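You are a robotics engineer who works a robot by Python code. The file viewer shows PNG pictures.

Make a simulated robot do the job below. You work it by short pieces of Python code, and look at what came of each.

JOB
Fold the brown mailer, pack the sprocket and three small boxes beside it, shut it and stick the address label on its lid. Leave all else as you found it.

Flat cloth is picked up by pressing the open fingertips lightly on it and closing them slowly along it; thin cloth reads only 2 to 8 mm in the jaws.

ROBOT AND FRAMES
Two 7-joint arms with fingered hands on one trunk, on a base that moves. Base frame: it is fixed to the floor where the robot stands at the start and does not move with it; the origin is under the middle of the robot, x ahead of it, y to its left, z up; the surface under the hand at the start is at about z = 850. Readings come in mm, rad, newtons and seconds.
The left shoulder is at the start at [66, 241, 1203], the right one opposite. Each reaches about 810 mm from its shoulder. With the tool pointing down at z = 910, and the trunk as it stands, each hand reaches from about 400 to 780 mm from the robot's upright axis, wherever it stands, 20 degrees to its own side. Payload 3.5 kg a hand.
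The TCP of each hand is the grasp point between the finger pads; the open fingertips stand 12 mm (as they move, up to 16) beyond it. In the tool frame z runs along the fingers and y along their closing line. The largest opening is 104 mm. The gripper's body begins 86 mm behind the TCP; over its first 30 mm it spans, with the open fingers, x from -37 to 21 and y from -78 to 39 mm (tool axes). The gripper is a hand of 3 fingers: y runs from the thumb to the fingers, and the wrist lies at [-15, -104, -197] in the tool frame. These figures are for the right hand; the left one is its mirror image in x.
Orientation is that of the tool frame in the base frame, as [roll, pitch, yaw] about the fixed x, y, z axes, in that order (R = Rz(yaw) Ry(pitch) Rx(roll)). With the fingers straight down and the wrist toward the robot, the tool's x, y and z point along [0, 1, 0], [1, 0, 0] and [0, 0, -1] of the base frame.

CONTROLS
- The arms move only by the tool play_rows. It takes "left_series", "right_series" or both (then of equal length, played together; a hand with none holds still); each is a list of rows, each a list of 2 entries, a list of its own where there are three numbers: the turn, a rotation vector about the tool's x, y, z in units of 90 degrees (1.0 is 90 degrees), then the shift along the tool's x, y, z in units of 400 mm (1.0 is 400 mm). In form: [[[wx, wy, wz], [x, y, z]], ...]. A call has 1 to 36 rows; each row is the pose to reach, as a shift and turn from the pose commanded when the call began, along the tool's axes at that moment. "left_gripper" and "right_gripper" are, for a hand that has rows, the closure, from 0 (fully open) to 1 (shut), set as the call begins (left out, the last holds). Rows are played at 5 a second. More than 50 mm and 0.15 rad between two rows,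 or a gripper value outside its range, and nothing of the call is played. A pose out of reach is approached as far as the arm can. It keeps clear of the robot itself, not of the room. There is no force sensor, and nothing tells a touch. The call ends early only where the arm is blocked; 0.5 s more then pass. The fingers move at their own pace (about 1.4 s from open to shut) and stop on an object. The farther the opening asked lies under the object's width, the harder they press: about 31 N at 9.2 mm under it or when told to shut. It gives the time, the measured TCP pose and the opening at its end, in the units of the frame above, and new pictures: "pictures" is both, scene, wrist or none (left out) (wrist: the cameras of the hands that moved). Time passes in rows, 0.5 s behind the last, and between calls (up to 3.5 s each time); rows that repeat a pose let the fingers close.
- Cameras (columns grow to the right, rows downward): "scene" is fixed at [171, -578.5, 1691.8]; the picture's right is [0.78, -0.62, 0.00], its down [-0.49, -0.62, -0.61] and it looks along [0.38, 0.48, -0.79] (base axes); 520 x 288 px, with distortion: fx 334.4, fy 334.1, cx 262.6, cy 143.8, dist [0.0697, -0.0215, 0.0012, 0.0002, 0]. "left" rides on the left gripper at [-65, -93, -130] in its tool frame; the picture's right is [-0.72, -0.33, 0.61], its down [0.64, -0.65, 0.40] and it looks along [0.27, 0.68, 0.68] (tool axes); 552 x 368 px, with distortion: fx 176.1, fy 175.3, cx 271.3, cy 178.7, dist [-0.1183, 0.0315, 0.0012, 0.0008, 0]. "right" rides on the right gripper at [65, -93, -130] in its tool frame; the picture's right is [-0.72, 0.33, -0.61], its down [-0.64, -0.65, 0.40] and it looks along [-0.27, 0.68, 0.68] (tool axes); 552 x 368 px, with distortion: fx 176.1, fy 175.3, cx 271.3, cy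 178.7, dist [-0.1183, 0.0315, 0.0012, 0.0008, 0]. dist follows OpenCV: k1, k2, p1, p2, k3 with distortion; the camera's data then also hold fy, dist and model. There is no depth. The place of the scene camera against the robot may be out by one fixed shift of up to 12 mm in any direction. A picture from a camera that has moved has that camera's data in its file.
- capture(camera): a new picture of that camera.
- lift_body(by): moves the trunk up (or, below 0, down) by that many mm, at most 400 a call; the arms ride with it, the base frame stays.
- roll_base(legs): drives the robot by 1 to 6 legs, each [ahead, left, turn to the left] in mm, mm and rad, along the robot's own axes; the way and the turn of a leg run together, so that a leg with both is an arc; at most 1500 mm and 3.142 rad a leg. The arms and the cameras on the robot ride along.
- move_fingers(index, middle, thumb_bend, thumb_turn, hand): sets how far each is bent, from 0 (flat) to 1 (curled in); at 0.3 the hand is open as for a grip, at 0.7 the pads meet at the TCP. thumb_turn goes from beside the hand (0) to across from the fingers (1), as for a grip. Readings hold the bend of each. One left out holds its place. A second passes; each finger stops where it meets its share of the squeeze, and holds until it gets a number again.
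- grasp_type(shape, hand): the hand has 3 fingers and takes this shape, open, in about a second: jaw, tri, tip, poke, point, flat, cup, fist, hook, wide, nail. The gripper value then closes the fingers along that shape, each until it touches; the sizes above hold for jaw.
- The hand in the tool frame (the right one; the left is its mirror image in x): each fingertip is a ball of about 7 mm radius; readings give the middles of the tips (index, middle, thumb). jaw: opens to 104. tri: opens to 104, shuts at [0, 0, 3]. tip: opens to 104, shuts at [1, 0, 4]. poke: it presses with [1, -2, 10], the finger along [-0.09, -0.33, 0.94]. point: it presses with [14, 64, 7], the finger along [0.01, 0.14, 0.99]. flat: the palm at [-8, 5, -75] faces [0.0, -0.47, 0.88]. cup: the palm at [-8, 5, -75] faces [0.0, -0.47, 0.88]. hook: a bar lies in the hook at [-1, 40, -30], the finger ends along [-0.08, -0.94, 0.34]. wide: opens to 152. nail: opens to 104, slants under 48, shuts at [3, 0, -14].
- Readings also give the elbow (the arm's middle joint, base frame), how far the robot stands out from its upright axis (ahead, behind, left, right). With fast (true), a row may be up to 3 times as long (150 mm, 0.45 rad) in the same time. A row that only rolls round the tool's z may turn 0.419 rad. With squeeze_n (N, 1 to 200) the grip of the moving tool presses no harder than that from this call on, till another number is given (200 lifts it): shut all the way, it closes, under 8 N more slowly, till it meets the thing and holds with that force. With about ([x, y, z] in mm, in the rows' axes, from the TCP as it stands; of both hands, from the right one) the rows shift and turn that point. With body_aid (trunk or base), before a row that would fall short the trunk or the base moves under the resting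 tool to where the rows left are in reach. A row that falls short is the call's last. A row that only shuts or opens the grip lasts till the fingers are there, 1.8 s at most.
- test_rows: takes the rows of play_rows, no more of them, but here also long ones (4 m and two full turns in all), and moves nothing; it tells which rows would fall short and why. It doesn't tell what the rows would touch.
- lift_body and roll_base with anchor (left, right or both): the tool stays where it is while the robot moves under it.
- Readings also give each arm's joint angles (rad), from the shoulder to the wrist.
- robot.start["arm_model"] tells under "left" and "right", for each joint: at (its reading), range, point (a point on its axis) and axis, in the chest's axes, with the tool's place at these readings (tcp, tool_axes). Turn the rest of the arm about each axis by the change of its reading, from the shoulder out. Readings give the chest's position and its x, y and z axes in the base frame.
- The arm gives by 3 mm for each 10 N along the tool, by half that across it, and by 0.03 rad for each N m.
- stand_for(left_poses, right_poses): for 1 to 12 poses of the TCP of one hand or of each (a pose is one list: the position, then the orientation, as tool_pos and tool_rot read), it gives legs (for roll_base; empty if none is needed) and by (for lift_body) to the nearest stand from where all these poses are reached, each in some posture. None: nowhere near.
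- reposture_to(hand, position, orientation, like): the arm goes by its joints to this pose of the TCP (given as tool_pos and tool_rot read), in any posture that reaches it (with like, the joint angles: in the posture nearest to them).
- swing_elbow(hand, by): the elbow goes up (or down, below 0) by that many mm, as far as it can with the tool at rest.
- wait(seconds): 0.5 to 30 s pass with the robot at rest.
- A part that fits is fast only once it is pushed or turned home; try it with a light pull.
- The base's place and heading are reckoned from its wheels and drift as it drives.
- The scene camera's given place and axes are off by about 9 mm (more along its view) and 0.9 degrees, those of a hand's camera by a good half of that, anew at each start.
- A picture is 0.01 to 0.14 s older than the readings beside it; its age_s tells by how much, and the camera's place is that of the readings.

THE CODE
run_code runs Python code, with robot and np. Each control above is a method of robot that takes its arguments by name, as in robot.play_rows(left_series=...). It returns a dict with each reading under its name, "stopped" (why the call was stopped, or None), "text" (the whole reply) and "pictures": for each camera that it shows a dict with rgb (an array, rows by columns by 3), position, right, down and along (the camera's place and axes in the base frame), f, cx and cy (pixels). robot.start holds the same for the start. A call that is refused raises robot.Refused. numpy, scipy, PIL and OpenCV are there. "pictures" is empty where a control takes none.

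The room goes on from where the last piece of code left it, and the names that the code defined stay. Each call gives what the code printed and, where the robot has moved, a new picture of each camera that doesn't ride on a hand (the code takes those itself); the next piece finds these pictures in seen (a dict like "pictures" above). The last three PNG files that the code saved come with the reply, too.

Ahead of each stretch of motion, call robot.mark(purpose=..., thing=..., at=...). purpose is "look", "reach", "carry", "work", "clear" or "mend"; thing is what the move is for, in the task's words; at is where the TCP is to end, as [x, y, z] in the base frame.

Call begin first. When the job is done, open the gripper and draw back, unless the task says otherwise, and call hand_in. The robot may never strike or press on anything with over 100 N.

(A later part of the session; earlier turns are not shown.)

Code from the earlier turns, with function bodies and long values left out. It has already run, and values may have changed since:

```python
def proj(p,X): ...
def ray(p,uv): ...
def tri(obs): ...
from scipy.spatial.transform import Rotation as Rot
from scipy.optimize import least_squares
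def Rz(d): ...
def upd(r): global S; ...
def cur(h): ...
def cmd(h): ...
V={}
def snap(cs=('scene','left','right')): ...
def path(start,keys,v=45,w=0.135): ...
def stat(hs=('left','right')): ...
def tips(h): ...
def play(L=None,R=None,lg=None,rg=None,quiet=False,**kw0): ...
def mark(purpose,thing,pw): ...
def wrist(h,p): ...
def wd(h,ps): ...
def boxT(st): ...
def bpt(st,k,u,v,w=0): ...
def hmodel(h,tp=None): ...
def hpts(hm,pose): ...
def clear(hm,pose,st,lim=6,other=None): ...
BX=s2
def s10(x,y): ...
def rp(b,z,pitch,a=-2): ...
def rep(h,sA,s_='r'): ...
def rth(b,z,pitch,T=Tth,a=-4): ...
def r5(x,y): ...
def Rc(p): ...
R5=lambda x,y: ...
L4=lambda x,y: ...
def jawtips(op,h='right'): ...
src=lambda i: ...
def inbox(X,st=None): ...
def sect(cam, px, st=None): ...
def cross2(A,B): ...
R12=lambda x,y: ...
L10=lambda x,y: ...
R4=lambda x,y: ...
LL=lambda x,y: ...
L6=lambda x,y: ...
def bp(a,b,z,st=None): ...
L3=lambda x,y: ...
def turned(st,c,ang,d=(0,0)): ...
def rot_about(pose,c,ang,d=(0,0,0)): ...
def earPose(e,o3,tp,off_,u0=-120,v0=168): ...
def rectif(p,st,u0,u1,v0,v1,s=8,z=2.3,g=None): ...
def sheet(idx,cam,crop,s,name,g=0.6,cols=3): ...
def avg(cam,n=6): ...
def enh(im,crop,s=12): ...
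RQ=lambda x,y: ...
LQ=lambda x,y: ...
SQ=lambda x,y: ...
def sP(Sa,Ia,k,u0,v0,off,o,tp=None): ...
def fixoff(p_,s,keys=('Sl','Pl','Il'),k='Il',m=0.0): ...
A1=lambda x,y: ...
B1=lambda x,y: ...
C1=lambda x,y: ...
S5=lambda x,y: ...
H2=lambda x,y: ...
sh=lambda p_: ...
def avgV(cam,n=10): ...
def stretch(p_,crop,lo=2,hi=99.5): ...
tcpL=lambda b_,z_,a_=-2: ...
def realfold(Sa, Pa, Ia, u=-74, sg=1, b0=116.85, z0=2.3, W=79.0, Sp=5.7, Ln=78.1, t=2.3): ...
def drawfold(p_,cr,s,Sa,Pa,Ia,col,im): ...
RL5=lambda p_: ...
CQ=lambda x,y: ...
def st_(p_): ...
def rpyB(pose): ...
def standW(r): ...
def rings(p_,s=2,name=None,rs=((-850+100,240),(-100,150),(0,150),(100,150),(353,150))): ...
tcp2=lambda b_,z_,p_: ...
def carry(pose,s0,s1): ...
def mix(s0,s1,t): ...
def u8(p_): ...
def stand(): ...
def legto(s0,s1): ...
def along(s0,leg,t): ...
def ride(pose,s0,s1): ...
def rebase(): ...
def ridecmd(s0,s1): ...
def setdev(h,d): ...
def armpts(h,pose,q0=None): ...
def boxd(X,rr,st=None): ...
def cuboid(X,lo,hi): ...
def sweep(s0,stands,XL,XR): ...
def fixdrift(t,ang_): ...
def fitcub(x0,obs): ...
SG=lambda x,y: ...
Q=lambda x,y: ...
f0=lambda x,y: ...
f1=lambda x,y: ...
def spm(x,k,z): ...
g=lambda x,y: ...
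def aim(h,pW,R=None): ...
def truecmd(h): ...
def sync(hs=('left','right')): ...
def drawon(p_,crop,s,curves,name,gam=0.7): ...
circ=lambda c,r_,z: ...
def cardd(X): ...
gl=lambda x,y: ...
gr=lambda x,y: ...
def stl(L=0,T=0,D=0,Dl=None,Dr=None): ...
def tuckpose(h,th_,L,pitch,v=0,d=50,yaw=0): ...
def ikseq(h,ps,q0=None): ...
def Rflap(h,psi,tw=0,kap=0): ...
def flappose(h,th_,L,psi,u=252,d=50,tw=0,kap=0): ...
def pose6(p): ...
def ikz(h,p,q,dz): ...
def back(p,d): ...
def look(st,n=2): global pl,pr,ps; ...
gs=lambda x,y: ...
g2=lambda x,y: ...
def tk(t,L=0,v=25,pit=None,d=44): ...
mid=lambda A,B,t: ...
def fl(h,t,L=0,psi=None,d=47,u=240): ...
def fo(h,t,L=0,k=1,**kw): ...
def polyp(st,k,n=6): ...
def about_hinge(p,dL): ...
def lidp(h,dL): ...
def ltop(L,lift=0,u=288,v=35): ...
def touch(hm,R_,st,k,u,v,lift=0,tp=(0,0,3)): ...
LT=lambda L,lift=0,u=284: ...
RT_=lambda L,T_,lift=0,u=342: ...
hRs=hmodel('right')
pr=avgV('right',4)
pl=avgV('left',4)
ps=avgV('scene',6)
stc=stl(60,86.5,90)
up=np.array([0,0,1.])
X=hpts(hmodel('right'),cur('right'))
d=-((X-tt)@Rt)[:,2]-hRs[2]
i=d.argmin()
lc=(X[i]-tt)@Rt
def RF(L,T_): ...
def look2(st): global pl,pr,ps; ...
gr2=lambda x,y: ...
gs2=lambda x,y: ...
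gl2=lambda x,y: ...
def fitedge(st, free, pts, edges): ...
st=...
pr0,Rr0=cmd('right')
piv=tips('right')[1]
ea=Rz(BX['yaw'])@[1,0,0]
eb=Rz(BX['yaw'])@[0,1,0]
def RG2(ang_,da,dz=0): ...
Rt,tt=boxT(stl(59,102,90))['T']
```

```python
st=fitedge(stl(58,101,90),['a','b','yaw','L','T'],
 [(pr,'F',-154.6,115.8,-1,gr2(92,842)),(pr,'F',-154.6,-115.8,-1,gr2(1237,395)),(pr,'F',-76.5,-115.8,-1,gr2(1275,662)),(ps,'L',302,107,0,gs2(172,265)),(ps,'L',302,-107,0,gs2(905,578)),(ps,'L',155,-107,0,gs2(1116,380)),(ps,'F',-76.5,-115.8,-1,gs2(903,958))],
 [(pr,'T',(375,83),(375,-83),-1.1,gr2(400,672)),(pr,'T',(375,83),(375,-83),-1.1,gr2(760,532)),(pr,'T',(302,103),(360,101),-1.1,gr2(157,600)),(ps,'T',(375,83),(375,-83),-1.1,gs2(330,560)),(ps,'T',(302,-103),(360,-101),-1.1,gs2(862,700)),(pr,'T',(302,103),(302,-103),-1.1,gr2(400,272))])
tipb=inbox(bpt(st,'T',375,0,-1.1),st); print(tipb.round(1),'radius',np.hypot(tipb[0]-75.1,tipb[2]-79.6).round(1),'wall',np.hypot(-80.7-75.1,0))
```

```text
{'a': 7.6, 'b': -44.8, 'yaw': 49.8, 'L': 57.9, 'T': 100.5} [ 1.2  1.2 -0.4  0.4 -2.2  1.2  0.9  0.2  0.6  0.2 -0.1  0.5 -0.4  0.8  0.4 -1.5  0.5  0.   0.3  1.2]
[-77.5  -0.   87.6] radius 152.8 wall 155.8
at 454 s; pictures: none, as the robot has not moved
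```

```python
BX.update(a=st['a'],b=st['b'],yaw=st['yaw']); sync(['right']); ea=Rz(BX['yaw'])@[1,0,0]; eb=Rz(BX['yaw'])@[0,1,0]
HG=bpt(stl(0,0,0),'L',155,0); pr0,Rr0=cmd('right'); piv=tips('right')[1]
def RG3(dL,da): return (about_hinge(piv+da*ea,dL)+pr0-piv,Rr0)
print([inbox(RG3(d,1.5)[0]-pr0+piv).round(1) for d in (0,5,11)])
play(R=[RG3(0.5,1.5),RG3(3,1.5),RG3(6,1.5),RG3(9,1),RG3(11,0.5)]); stat(['left'])
def look3(st,crop=(90,130,370,368)):
    snap()
    drawon(V['right'],crop,4.5,[(polyp(st,'T'),'red'),(polyp(st,'F'),'cyan')],'r.png',gam=.55)
    drawon(V['scene'],(165,120,295,230),10,[(polyp(st,'T'),'red'),(polyp(st,'F'),'cyan'),(polyp(st,'L'),'yellow')],'s.png',gam=.6)
look3(stl(68,102,90))
```

```text
[array([-71.8, -32.4, 127.1]), array([-75.4, -32.4, 114.1]), array([-78.2, -32.4,  98.2])]
right at [ -20.6 -122.8  111. ] [54.4 56.8 55.4] dev [-0.6 -0.9  1.8] 0.3deg open 0.1 q [-0.3   0.38 -0.59  1.92 -1.68 -0.84  2.8 ]
   tips [[-23.3, -118.0, 114.6], [-15.9, -125.3, 101.0], [-16.0, -123.2, 112.3]] tool [[5.8, -0.5, 3.1], [-11.2, -0.8, 1.3], [-1.1, 4.6, -0.2]]
left at [44.9 17.9 96. ] [30.2  8.4 -0.1] dev [1.1 1.7 5.1] 0.4deg open 0.0 q [ 1.2  -0.19 -1.56  0.89  0.58 -0.78  0.9 ]
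   tips [[51.7, 14.8, 91.5], [42.8, 29.2, 92.6], [45.1, 18.0, 95.0]] tool [[-6.1, 3.6, 5.1], [10.9, 3.3, 3.9], [0.0, 0.0, 1.0]]
at 459 s; pictures: scene, r.png, s.png
```

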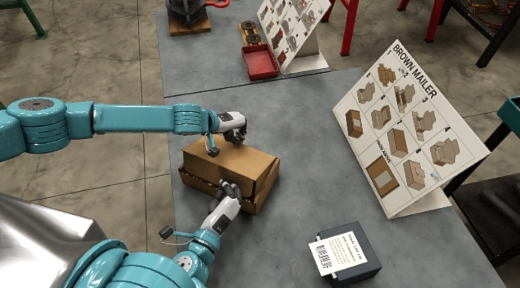

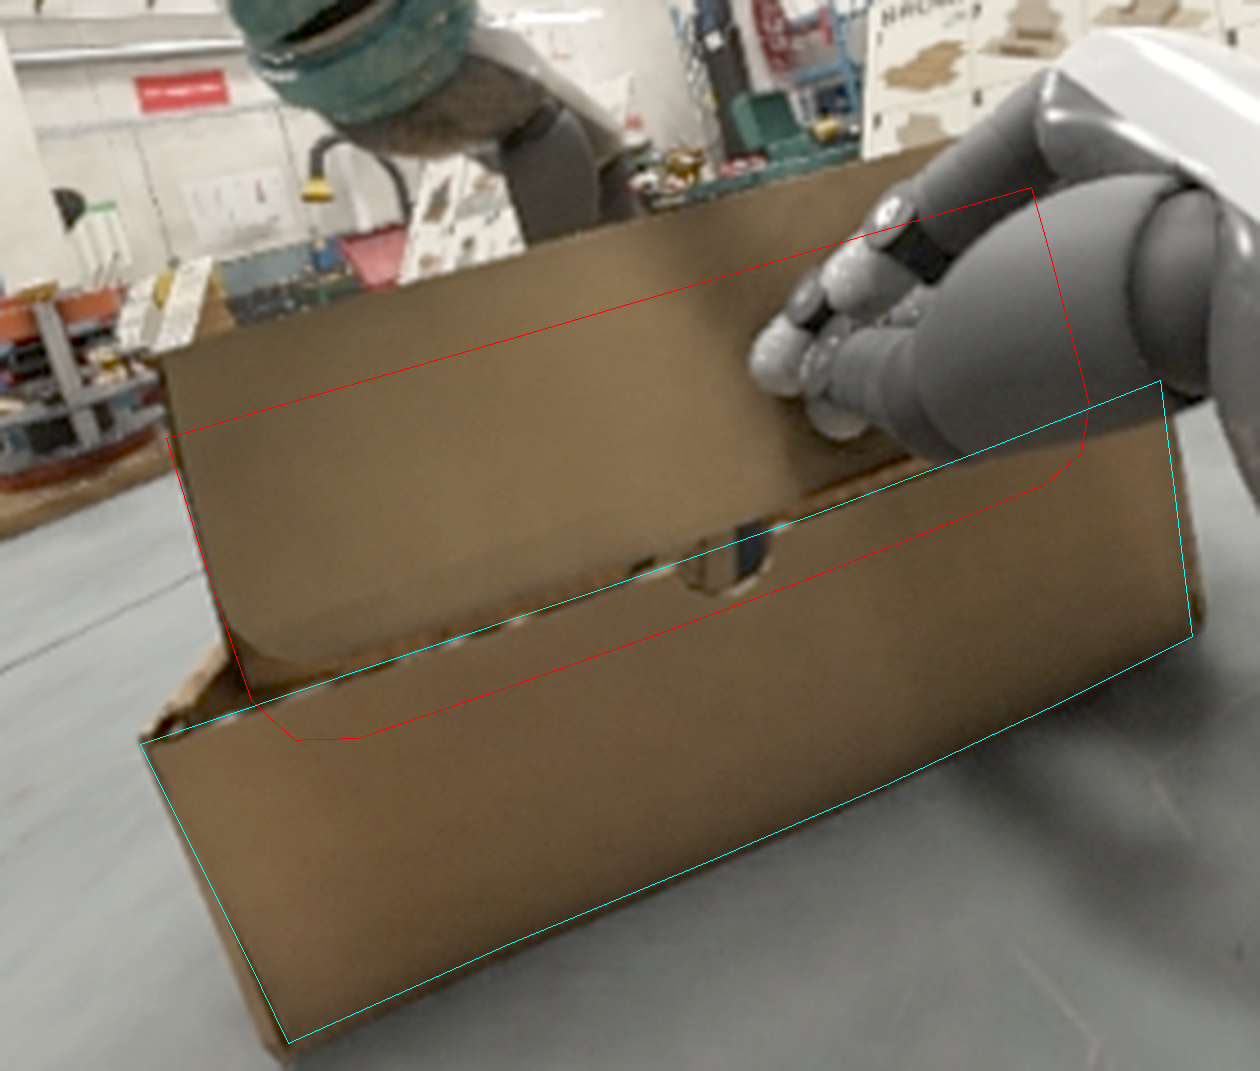

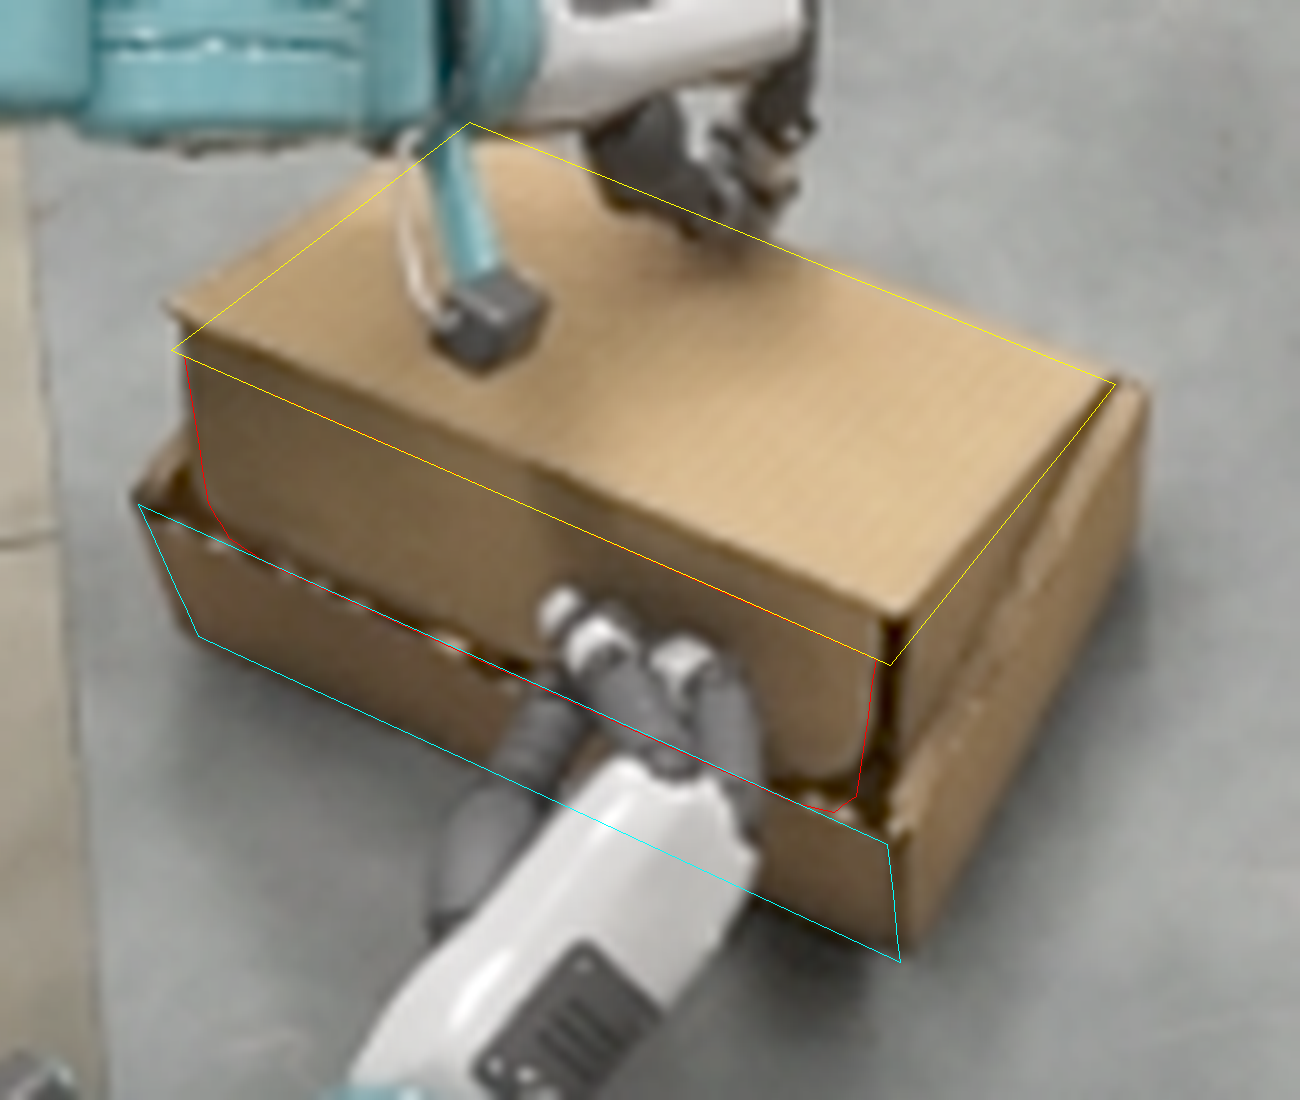

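```python
gr3=lambda x,y:(90+x/4.5-.5,130+y/4.5-.5); pr=V['right']; ps=V['scene']
st=fitedge(stl(62,104,90),['a','b','yaw','L','T'],
 [(pr,'F',-154.6,115.8,-1,gr3(141,742)),(pr,'F',-76.5,115.8,-1,gr3(283,1058)),(pr,'F',-76.5,-115.8,-1,gr3(1203,625)),(pr,'L',302,107,0,gr3(148,360)),(ps,'L',302,107,0,gs2(165,305)),(ps,'L',302,-107,0,gs2(900,615)),(ps,'L',155,-107,0,gs2(1118,378)),(ps,'F',-76.5,-115.8,-1,gs2(905,955))],
 [(pr,'T',(375,83),(375,-83),-1.1,gr3(450,628)),(pr,'T',(375,83),(375,-83),-1.1,gr3(800,497)),(pr,'T',(302,103),(360,101),-1.1,gr3(212,580)),(ps,'T',(302,-103),(360,-101),-1.1,gs2(870,720)),(pr,'T',(302,103),(302,-103),-1.1,gr3(560,238)),(pr,'F',(-154.6,100),(-154.6,-100),0,gr3(450,643)),(pr,'F',(-154.6,100),(-154.6,-100),0,gr3(860,500))])
tipb=inbox(bpt(st,'T',375,0,-1.1),st); print(tipb.round(1))
Rt,tt=boxT(st)['T']; print(((tips('right')-tt)@Rt).round(1), inbox(tips('right'),st).round(1), inbox(tips('left'),st).round(1))
print(clear(hmodel('right'),cur('right'),st,lim=20))
for t in (104,100,97): print(t,inbox(bpt(dict(st,T=t),'T',375,0,-1.1),st).round(1))
```

```text
{'a': 7.9, 'b': -45.5, 'yaw': 50.5, 'L': 60.6, 'T': 102.9} [ 0.2  2.1  1.8 -0.5 -1.4  2.  -1.2 -0.4  1.3 -0.8  1.1 -1.2 -0.2  0.4  0.1  1.   0.6 -1.2  0.2  0.1 -0.8 -0.1  0.5]
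[-74.7  -0.   79.5]
[[341.4 -22.  -11.5]
 [354.8 -32.4  -8.8]
 [343.4 -30.9 -10.3]] [[-75.8 -22.  114.6]
 [-76.8 -32.4 101. ]
 [-75.2 -30.9 112.3]] [[74.4  4.5 91.5]
 [79.9 20.6 92.6]
 [72.6 11.7 95. ]]
{'mid-F': 17, 'midTip-F': 14, 'idx-T': 4, 'idxTip-T': 3, 'mid-T': -3, 'midTip-T': 1, 'thb-T': 6, 'thbTip-T': 2}
104 [-73.4  -0.   79.1]
100 [-78.3  -0.   80.6]
97 [-81.8   0.   81.9]
at 459 s; pictures: none, as the robot has not moved
```

```python
BX.update(a=st['a'],b=st['b'],yaw=st['yaw']); sync(); ea=Rz(BX['yaw'])@[1,0,0]; eb=Rz(BX['yaw'])@[0,1,0]
L0=60.8; Rt,tt=boxT(stl(L0,103,90))['L']; lcL=(tips('left')[2]-tt)@Rt; print(lcL.round(1))
pl0,Rl0=cmd('left')
def LS(u,L,un,v=None):
    s_=stl(L,103,90); return (pl0+bpt(s_,'L',u,lcL[1] if v is None else v,lcL[2]-un)-bpt(stl(L0,103,90),'L',*lcL),Rl0)
Lp=[LS(*x) for x in ((lcL[0]+5,L0,2.2),(lcL[0]+16,61,3.0),(197,62,3.0),(217,64.5,3.0),(238,68,3.0),(258,72,3.0))]
print([inbox(p[0]).round(1) for p in Lp])
pr0,Rr0=cmd('right')
Rp=[(pr0-dz*up-da*ea,Rr0) for dz,da in ((1.5,.3),(3,.5),(4.5,.7),(5.5,.8),(5.5,1),(5.5,2))]
mark('work','mailer (lid)',Lp[-1][0])
play(L=Lp,R=Rp)
look3(stl(72,98,90))
```

```text
[164.5  11.7 -12.4]
[array([66.9, 12. , 95.6]), array([ 57.5,  12. , 101.5]), array([ 42.4,  12. , 108.7]), array([ 22.8,  12. , 115.6]), array([  0.9,  12. , 120. ]), array([-21.2,  12. , 120.7])]
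left at [-12.8 -52.2 121.4] [30.3  8.5 -0.1] dev [2.1 2.  0.7] 0.5deg open 0.0 q [ 1.18  0.   -1.59  1.48  0.41 -1.12  1.18]
   tips [[-6.0, -55.3, 116.9], [-15.8, -41.1, 118.0], [-14.4, -50.4, 120.8]] tool [[-6.1, 3.6, 5.1], [11.1, 2.5, 3.8], [2.4, -0.6, 0.5]]
right at [ -22.3 -125.2  100.8] [54.1 56.4 55.5] dev [-1.2 -2.1 -2.7] 0.3deg open 0.1 q [-0.3   0.38 -0.6   1.88 -1.7  -0.85  2.83]
   tips [[-25.5, -121.7, 104.6], [-17.7, -127.8, 90.8], [-15.7, -127.0, 104.1]] tool [[5.8, -0.8, 1.8], [-11.2, -0.8, 1.3], [-0.9, 7.3, -1.9]]
at 464 s; pictures: scene, r.png, s.png
```

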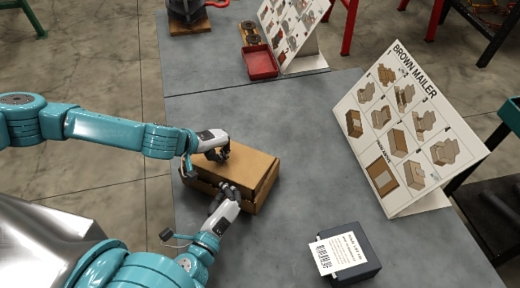

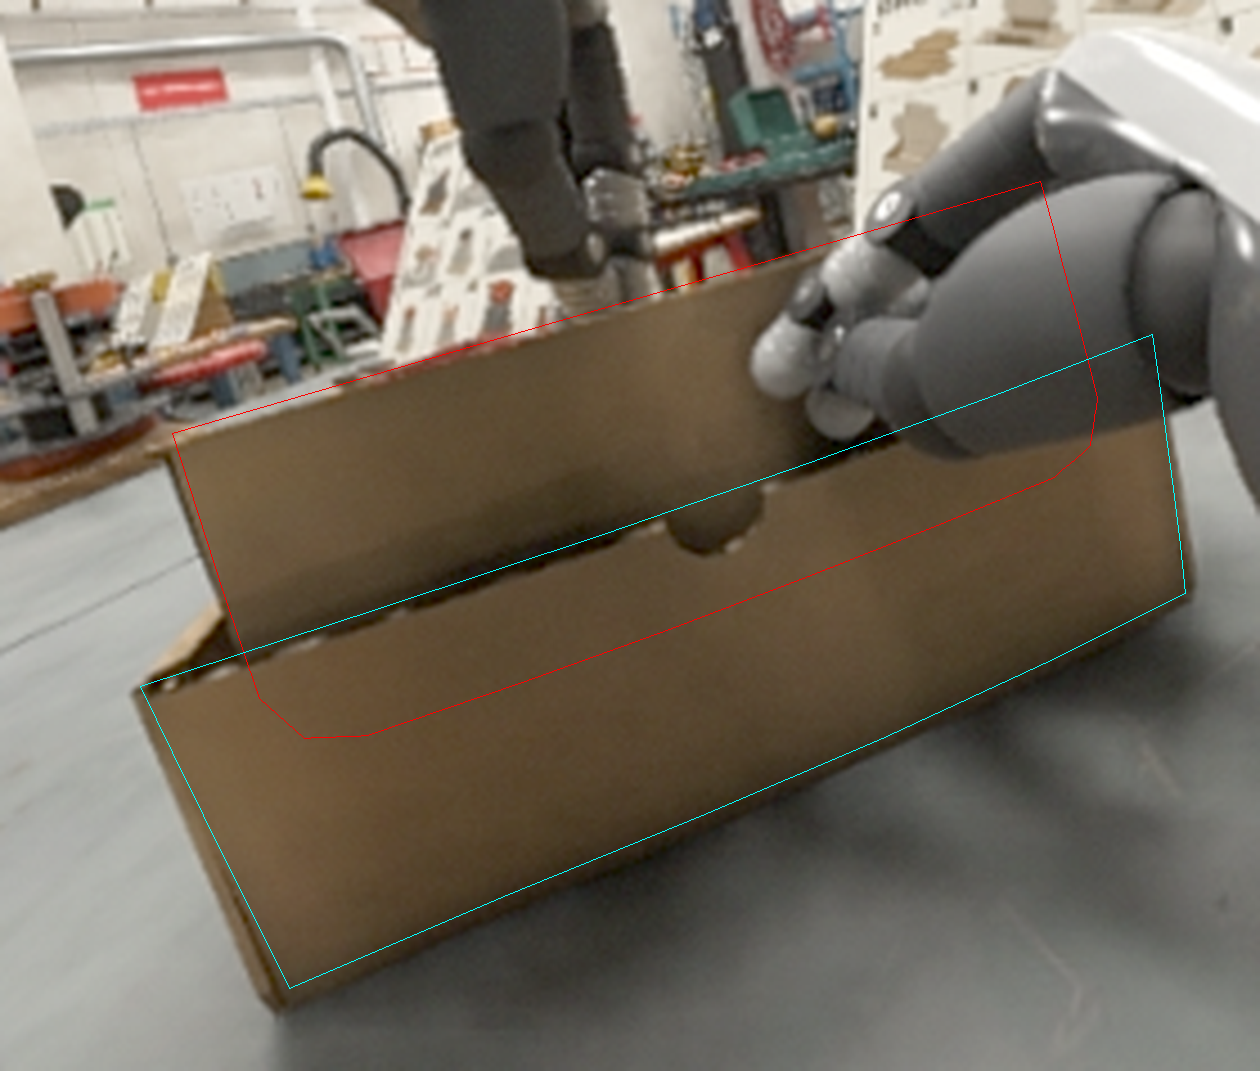

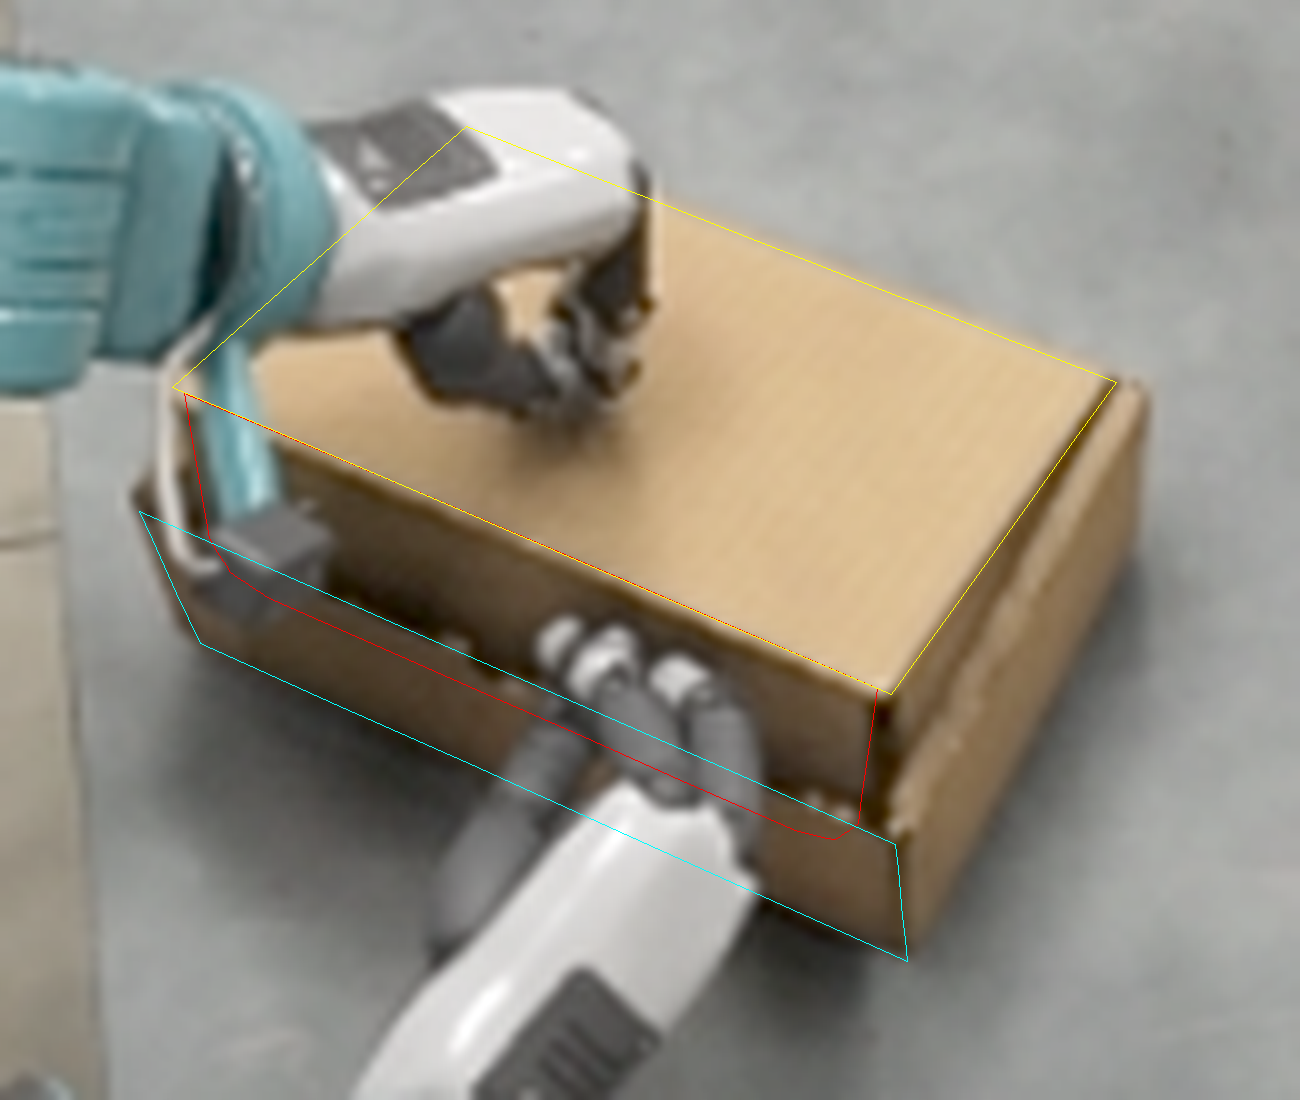

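```python
pr0,Rr0=cmd('right'); RR1=Rflap('right',45,35,30)
Rp=path((pr0,Rr0),[(pr0-10*ea+4*up-4*eb,Rr0,12),(pr0-26*ea+22*up-60*eb,RR1,30)])
Lp=[LS(*x) for x in ((260,73,3.0),(262,77,3.0),(264,81,3.0),(266,85,3.0),(267,88,3),(268,90.5,3.0))]
print(wd('right',Rp),inbox(Lp[-1][0]))
mark('work','mailer (lid)',Lp[-1][0])
play(L=Lp,R=Rp,rg=0.8)
look(stl(90,88,90))
```

```text
[380, 355, 333, 314] [-40.53509883  12.02848562  88.32979606]
left at [-25.6 -67.   96.6] [30.2  8.7 -0.1] dev [1.5 2.2 8.3] 0.7deg open 0.0 q [ 1.13  0.02 -1.64  1.52  0.33 -1.12  1.24]
   tips [[-18.8, -70.1, 92.1], [-28.0, -55.6, 94.4], [-26.9, -66.0, 95.0]] tool [[-6.1, 3.6, 5.1], [11.0, 3.3, 2.7], [1.5, -0.8, 1.5]]
right at [   6.4 -181.8  126.2] [53.8 42.3 47.8] dev [-2.2 -0.5  0.7] 0.2deg open 10.5 q [-0.51  0.73 -0.41  2.21 -1.32 -0.67  2.59]
   tips [[5.7, -178.1, 132.4], [18.8, -183.7, 121.6], [13.5, -184.1, 131.1]] tool [[6.5, 3.3, 0.2], [-10.9, 7.7, 0.1], [-1.1, 7.4, -4.7]]
at 467 s; pictures: scene, l.png, r.png, s.png
```

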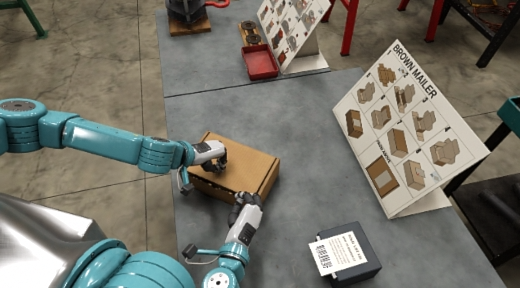

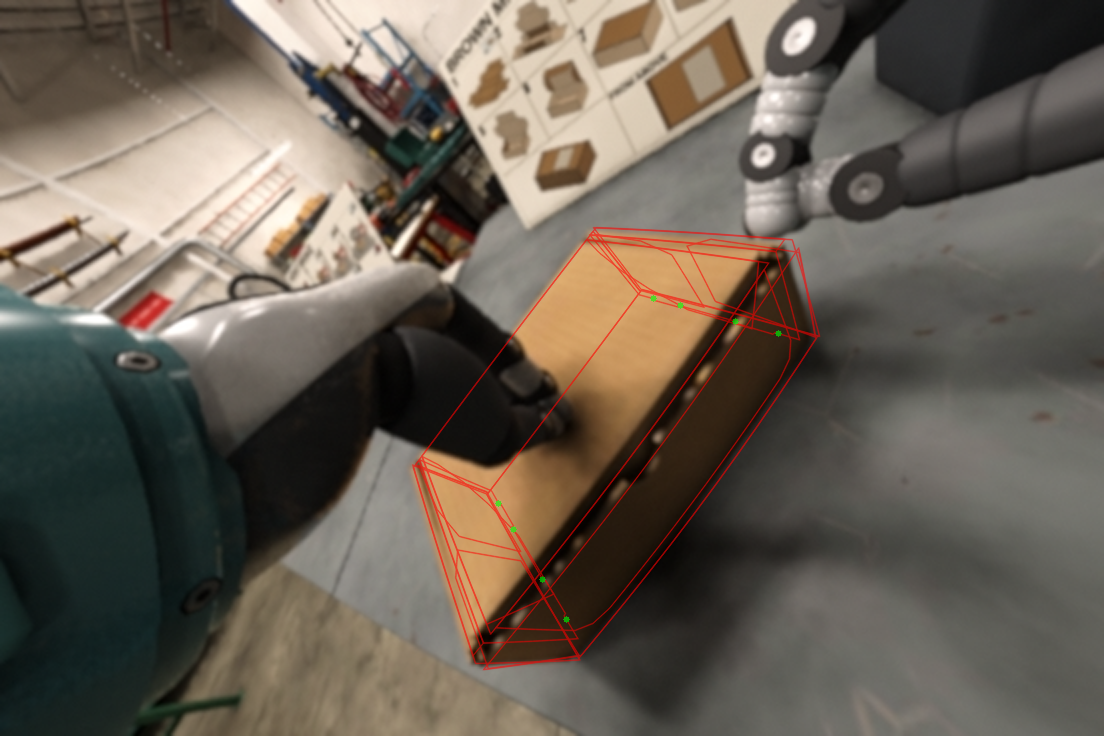

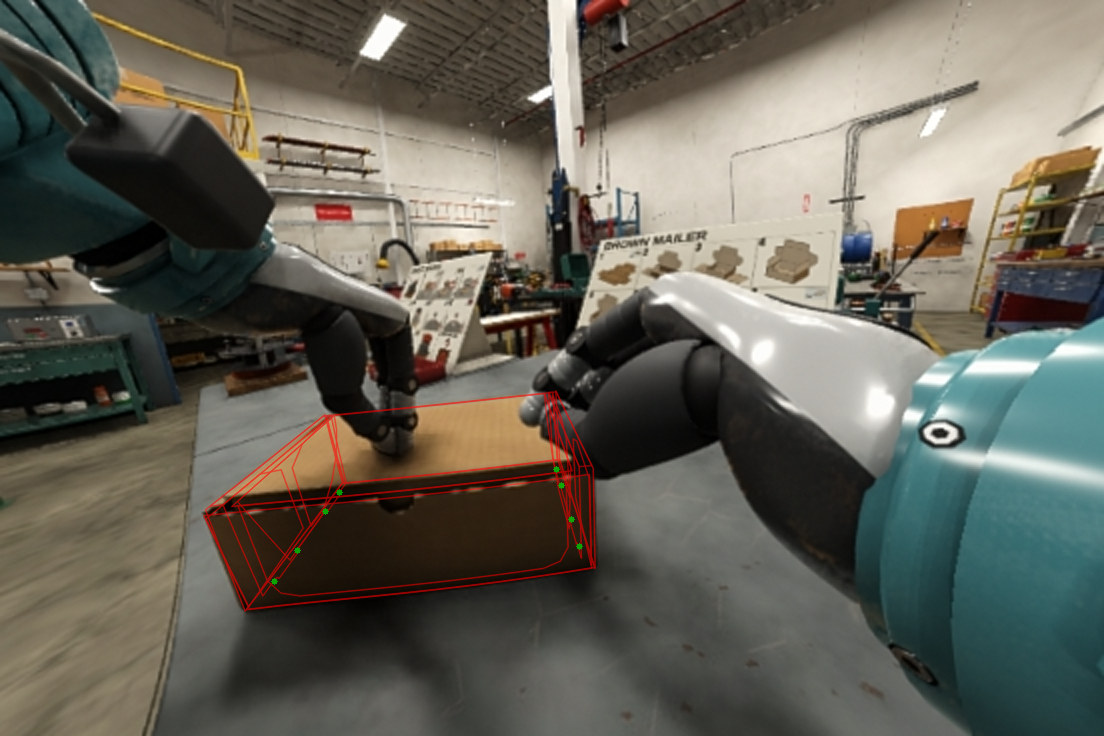

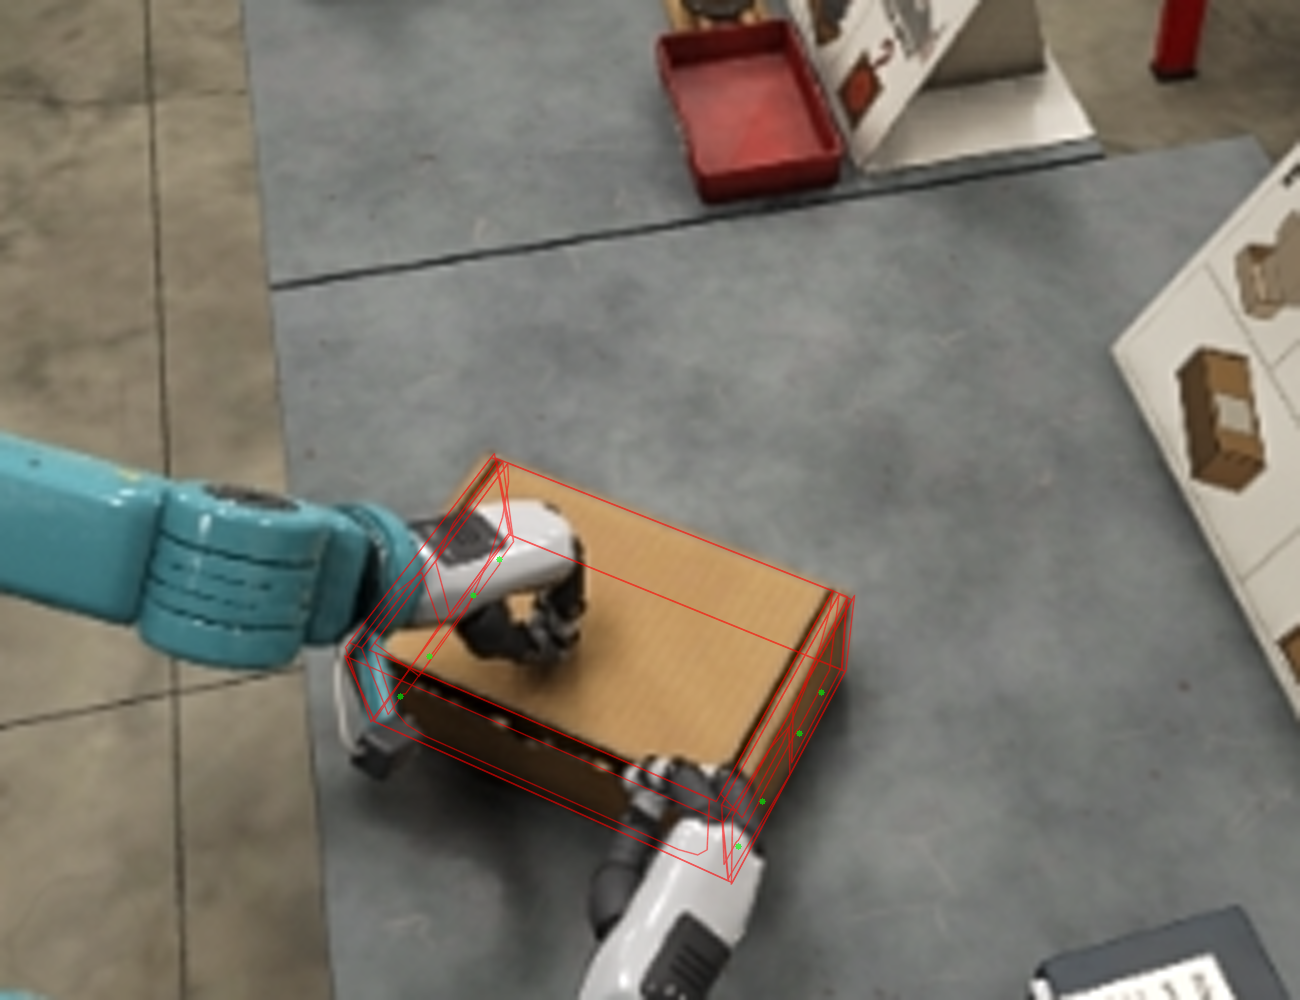

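```python
pr=avgV('right',5); pl=avgV('left',5); ps=avgV('scene',8)
drawon(pr,(95,185,310,315),8,[],'r.png',gam=.5)
drawon(pl,(195,100,420,345),6,[],'l.png',gam=.55)
drawon(ps,(170,125,290,225),12,[],'s.png',gam=.7)
```

```text
at 468 s; pictures: r.png, l.png, s.png
```

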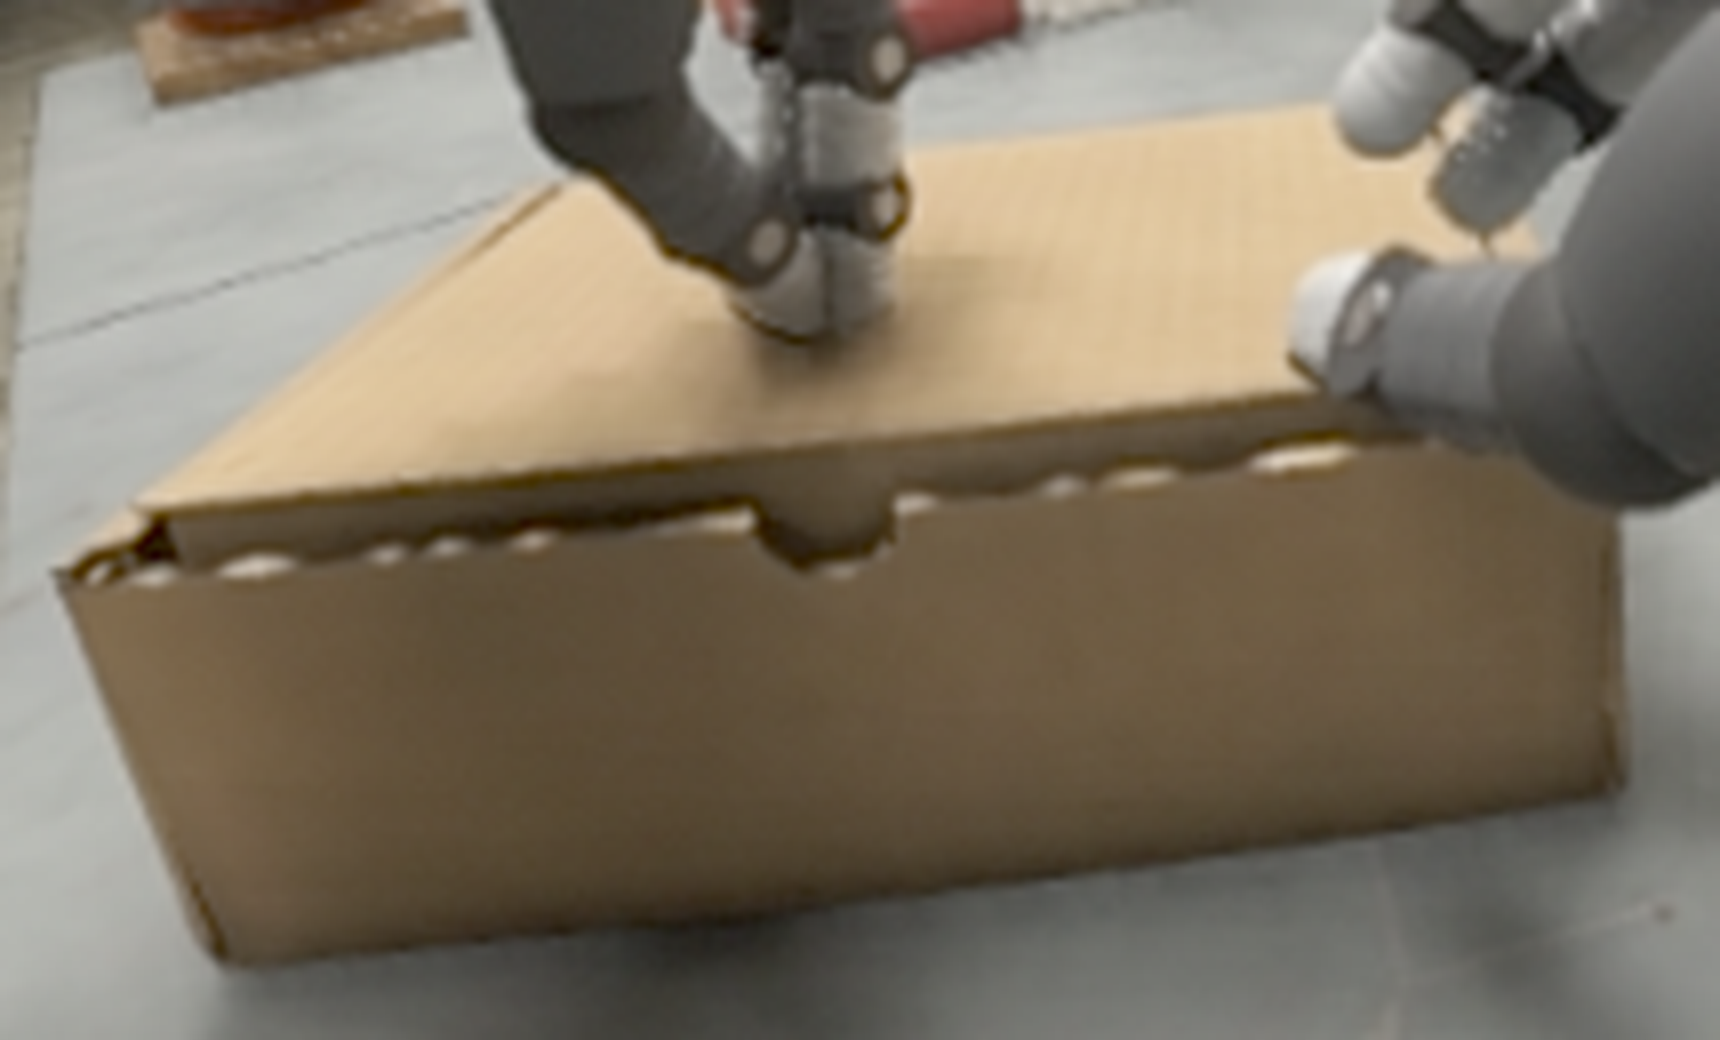

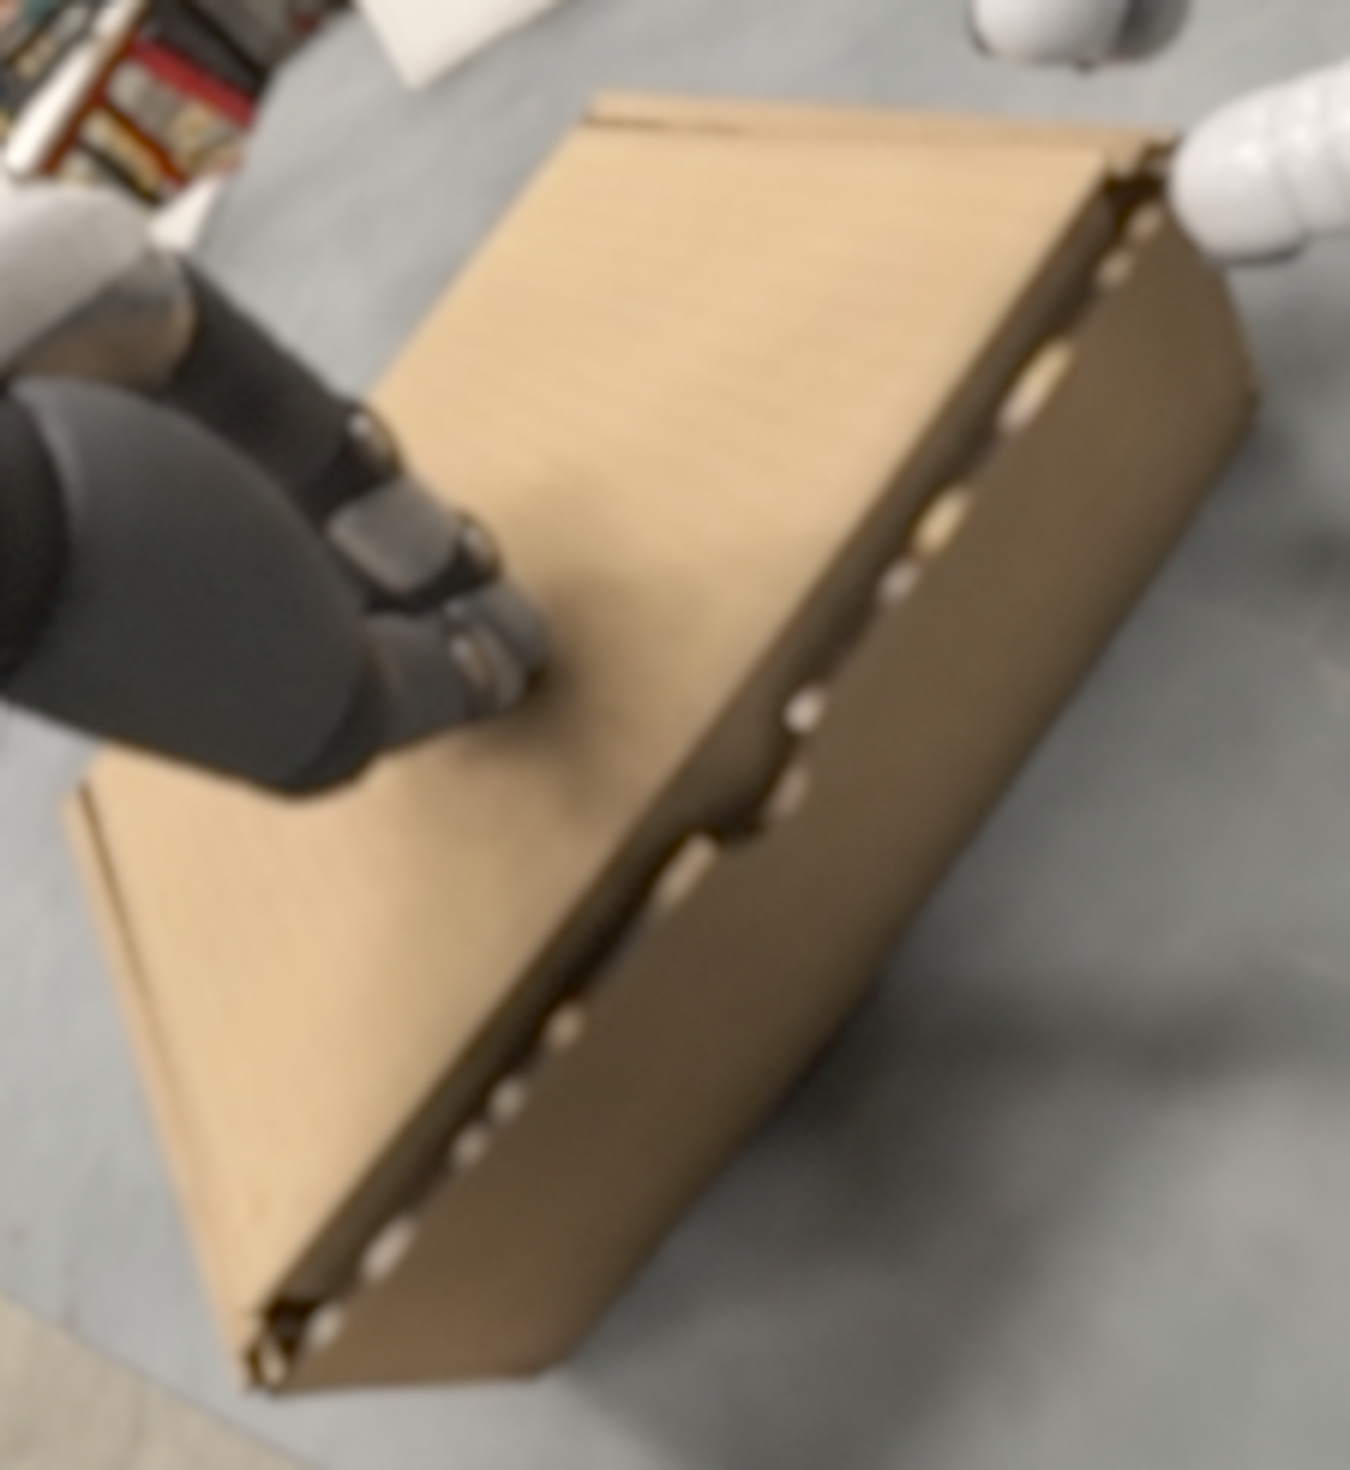

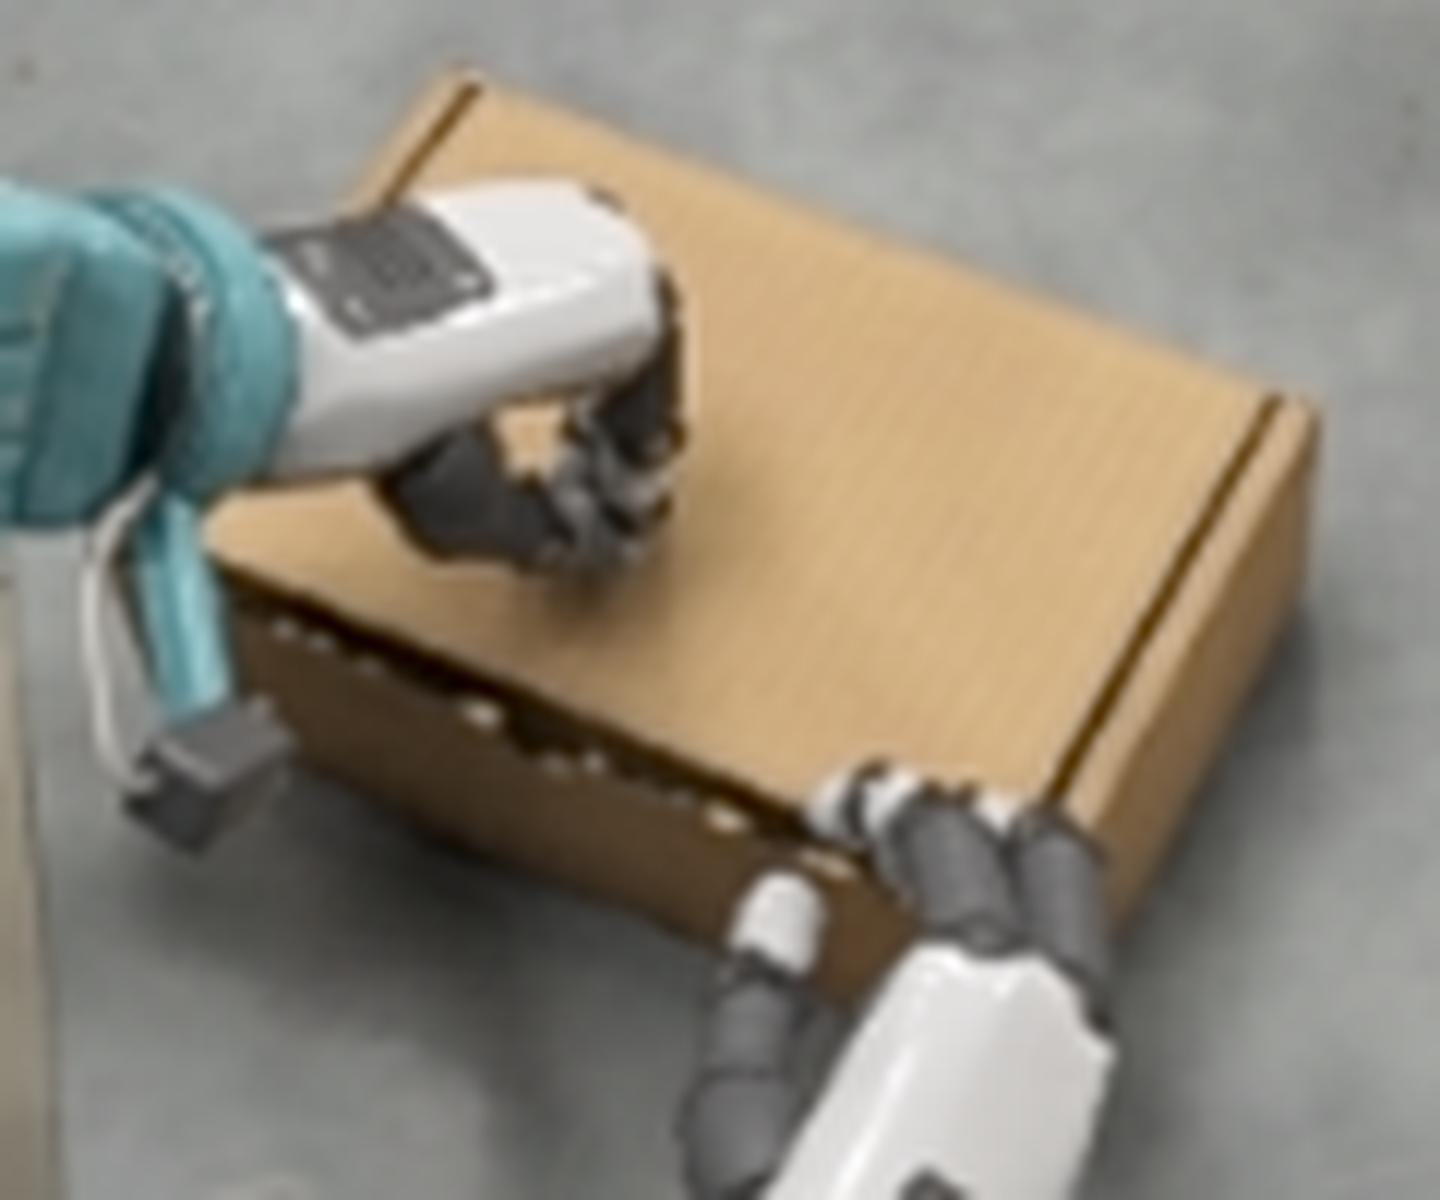

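```python
gr4=lambda x,y:(95+x/8-.5,185+y/8-.5); gl4=lambda x,y:(195+x/6-.5,100+y/6-.5); gs4=lambda x,y:(170+x/12-.5,125+y/12-.5)
for n,obs in [('lid FL',[(pr,gr4(133,500)),(pl,gl4(256,1318))]),('F top L',[(pr,gr4(55,570)),(pl,gl4(246,1390))]),('notch L',[(pr,gr4(752,510)),(pl,gl4(712,838))]),('notch R',[(pr,gr4(898,495)),(pl,gl4(800,718))]),('F bot L',[(pr,gr4(225,966)),(pl,gl4(545,1375))]),('F bot R',[(pr,gr4(1622,792)),(pl,gl4(1262,405))]),('lid BL',[(pr,gr4(566,182)),(pl,gl4(88,778)),(ps,gs4(482,85))]),('lid BR',[(pl,gl4(583,128)),(ps,gs4(1268,395))]),('wall BR',[(pl,gl4(600,92)),(ps,gs4(1318,408))]),('wall BL',[(pl,gl4(62,800)),(ps,gs4(447,68))])]:
    X,e=tri(obs); print(n,inbox(X).round(1),np.round(e,1))
def plane_line(p_,a_,b_):
    n=np.cross(ray(p_,a_)[0],ray(p_,b_)[0]); return n/np.linalg.norm(n),p_['position']
def line2(o1,o2,bs=(-80,0,80)):
    (n1,c1),(n2,c2)=plane_line(*o1),plane_line(*o2); out=[]
    for b_ in bs:
        out.append(inbox(np.linalg.solve(np.array([n1,n2,eb]),[n1@c1,n2@c2,eb@bp(0,b_,0)])).round(1))
    return out
print('lid edge',line2((pr,gr4(300,490),gr4(1250,393)),(pl,gl4(350,1192),gl4(1050,222))))
print('lid edge (scene)',line2((pr,gr4(300,490),gr4(1250,393)),(ps,gs4(260,572),gs4(780,800))))
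print('F top',line2((pr,gr4(260,562),gr4(1300,455)),(pl,gl4(385,1250),gl4(1040,385))))
print('F top (scene)',line2((pr,gr4(260,562),gr4(1300,455)),(ps,gs4(318,642),gs4(830,865))))
sync(['left']); stat(['left']); print(inbox(tips('left')).round(1))
```

```text
lid FL [-74.4 107.3  87. ] [0. 0.]
F top L [-73.  124.3  75.5] [0. 0.]
notch L [-77.6  11.7  77.5] [0. 0.]
notch R [-76.6  -9.8  76.7] [0.4 0.4]
F bot L [-68.7 127.4  -8.8] [0.7 0.7]
F bot R [ -70.1 -120.3   -5.5] [0.6 0.6]
lid BL [ 75.2 110.8  79.7] [0.7 0.5 1.1]
lid BR [  75.  -104.1   79.6] [0.1 0.1]
wall BR [  76.9 -115.8   80.5] [0.9 0.9]
wall BL [ 73.8 119.5  82.9] [1.4 1.4]
lid edge [array([-65.5, -80. ,  81.3]), array([-68.3,   0. ,  82.7]), array([-71.1,  80. ,  84.1])]
lid edge (scene) [array([-74.9, -80. ,  86.7]), array([-74.5,   0. ,  86.3]), array([-74.1,  80. ,  85.9])]
F top [array([-76.8, -80. ,  76.2]), array([-76.5,  -0. ,  75.8]), array([-76.2,  80. ,  75.4])]
F top (scene) [array([-80.1, -80. ,  78.3]), array([-80.4,  -0. ,  78.3]), array([-80.6,  80. ,  78.3])]
left at [-25.6 -67.   96.6] [30.2  8.7 -0.1] dev [0.8 2.  8.5] 0.7deg open 0.0 q [ 1.13  0.02 -1.64  1.52  0.33 -1.12  1.24]
   tips [[-18.8, -70.1, 92.1], [-28.0, -55.6, 94.4], [-26.9, -66.0, 95.0]] tool [[-6.1, 3.6, 5.1], [11.0, 3.3, 2.7], [1.5, -0.8, 1.5]]
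[[-36.    5.   92.1]
 [-30.6  21.3  94.4]
 [-37.9  13.8  95. ]]
at 468 s; pictures: scene
```

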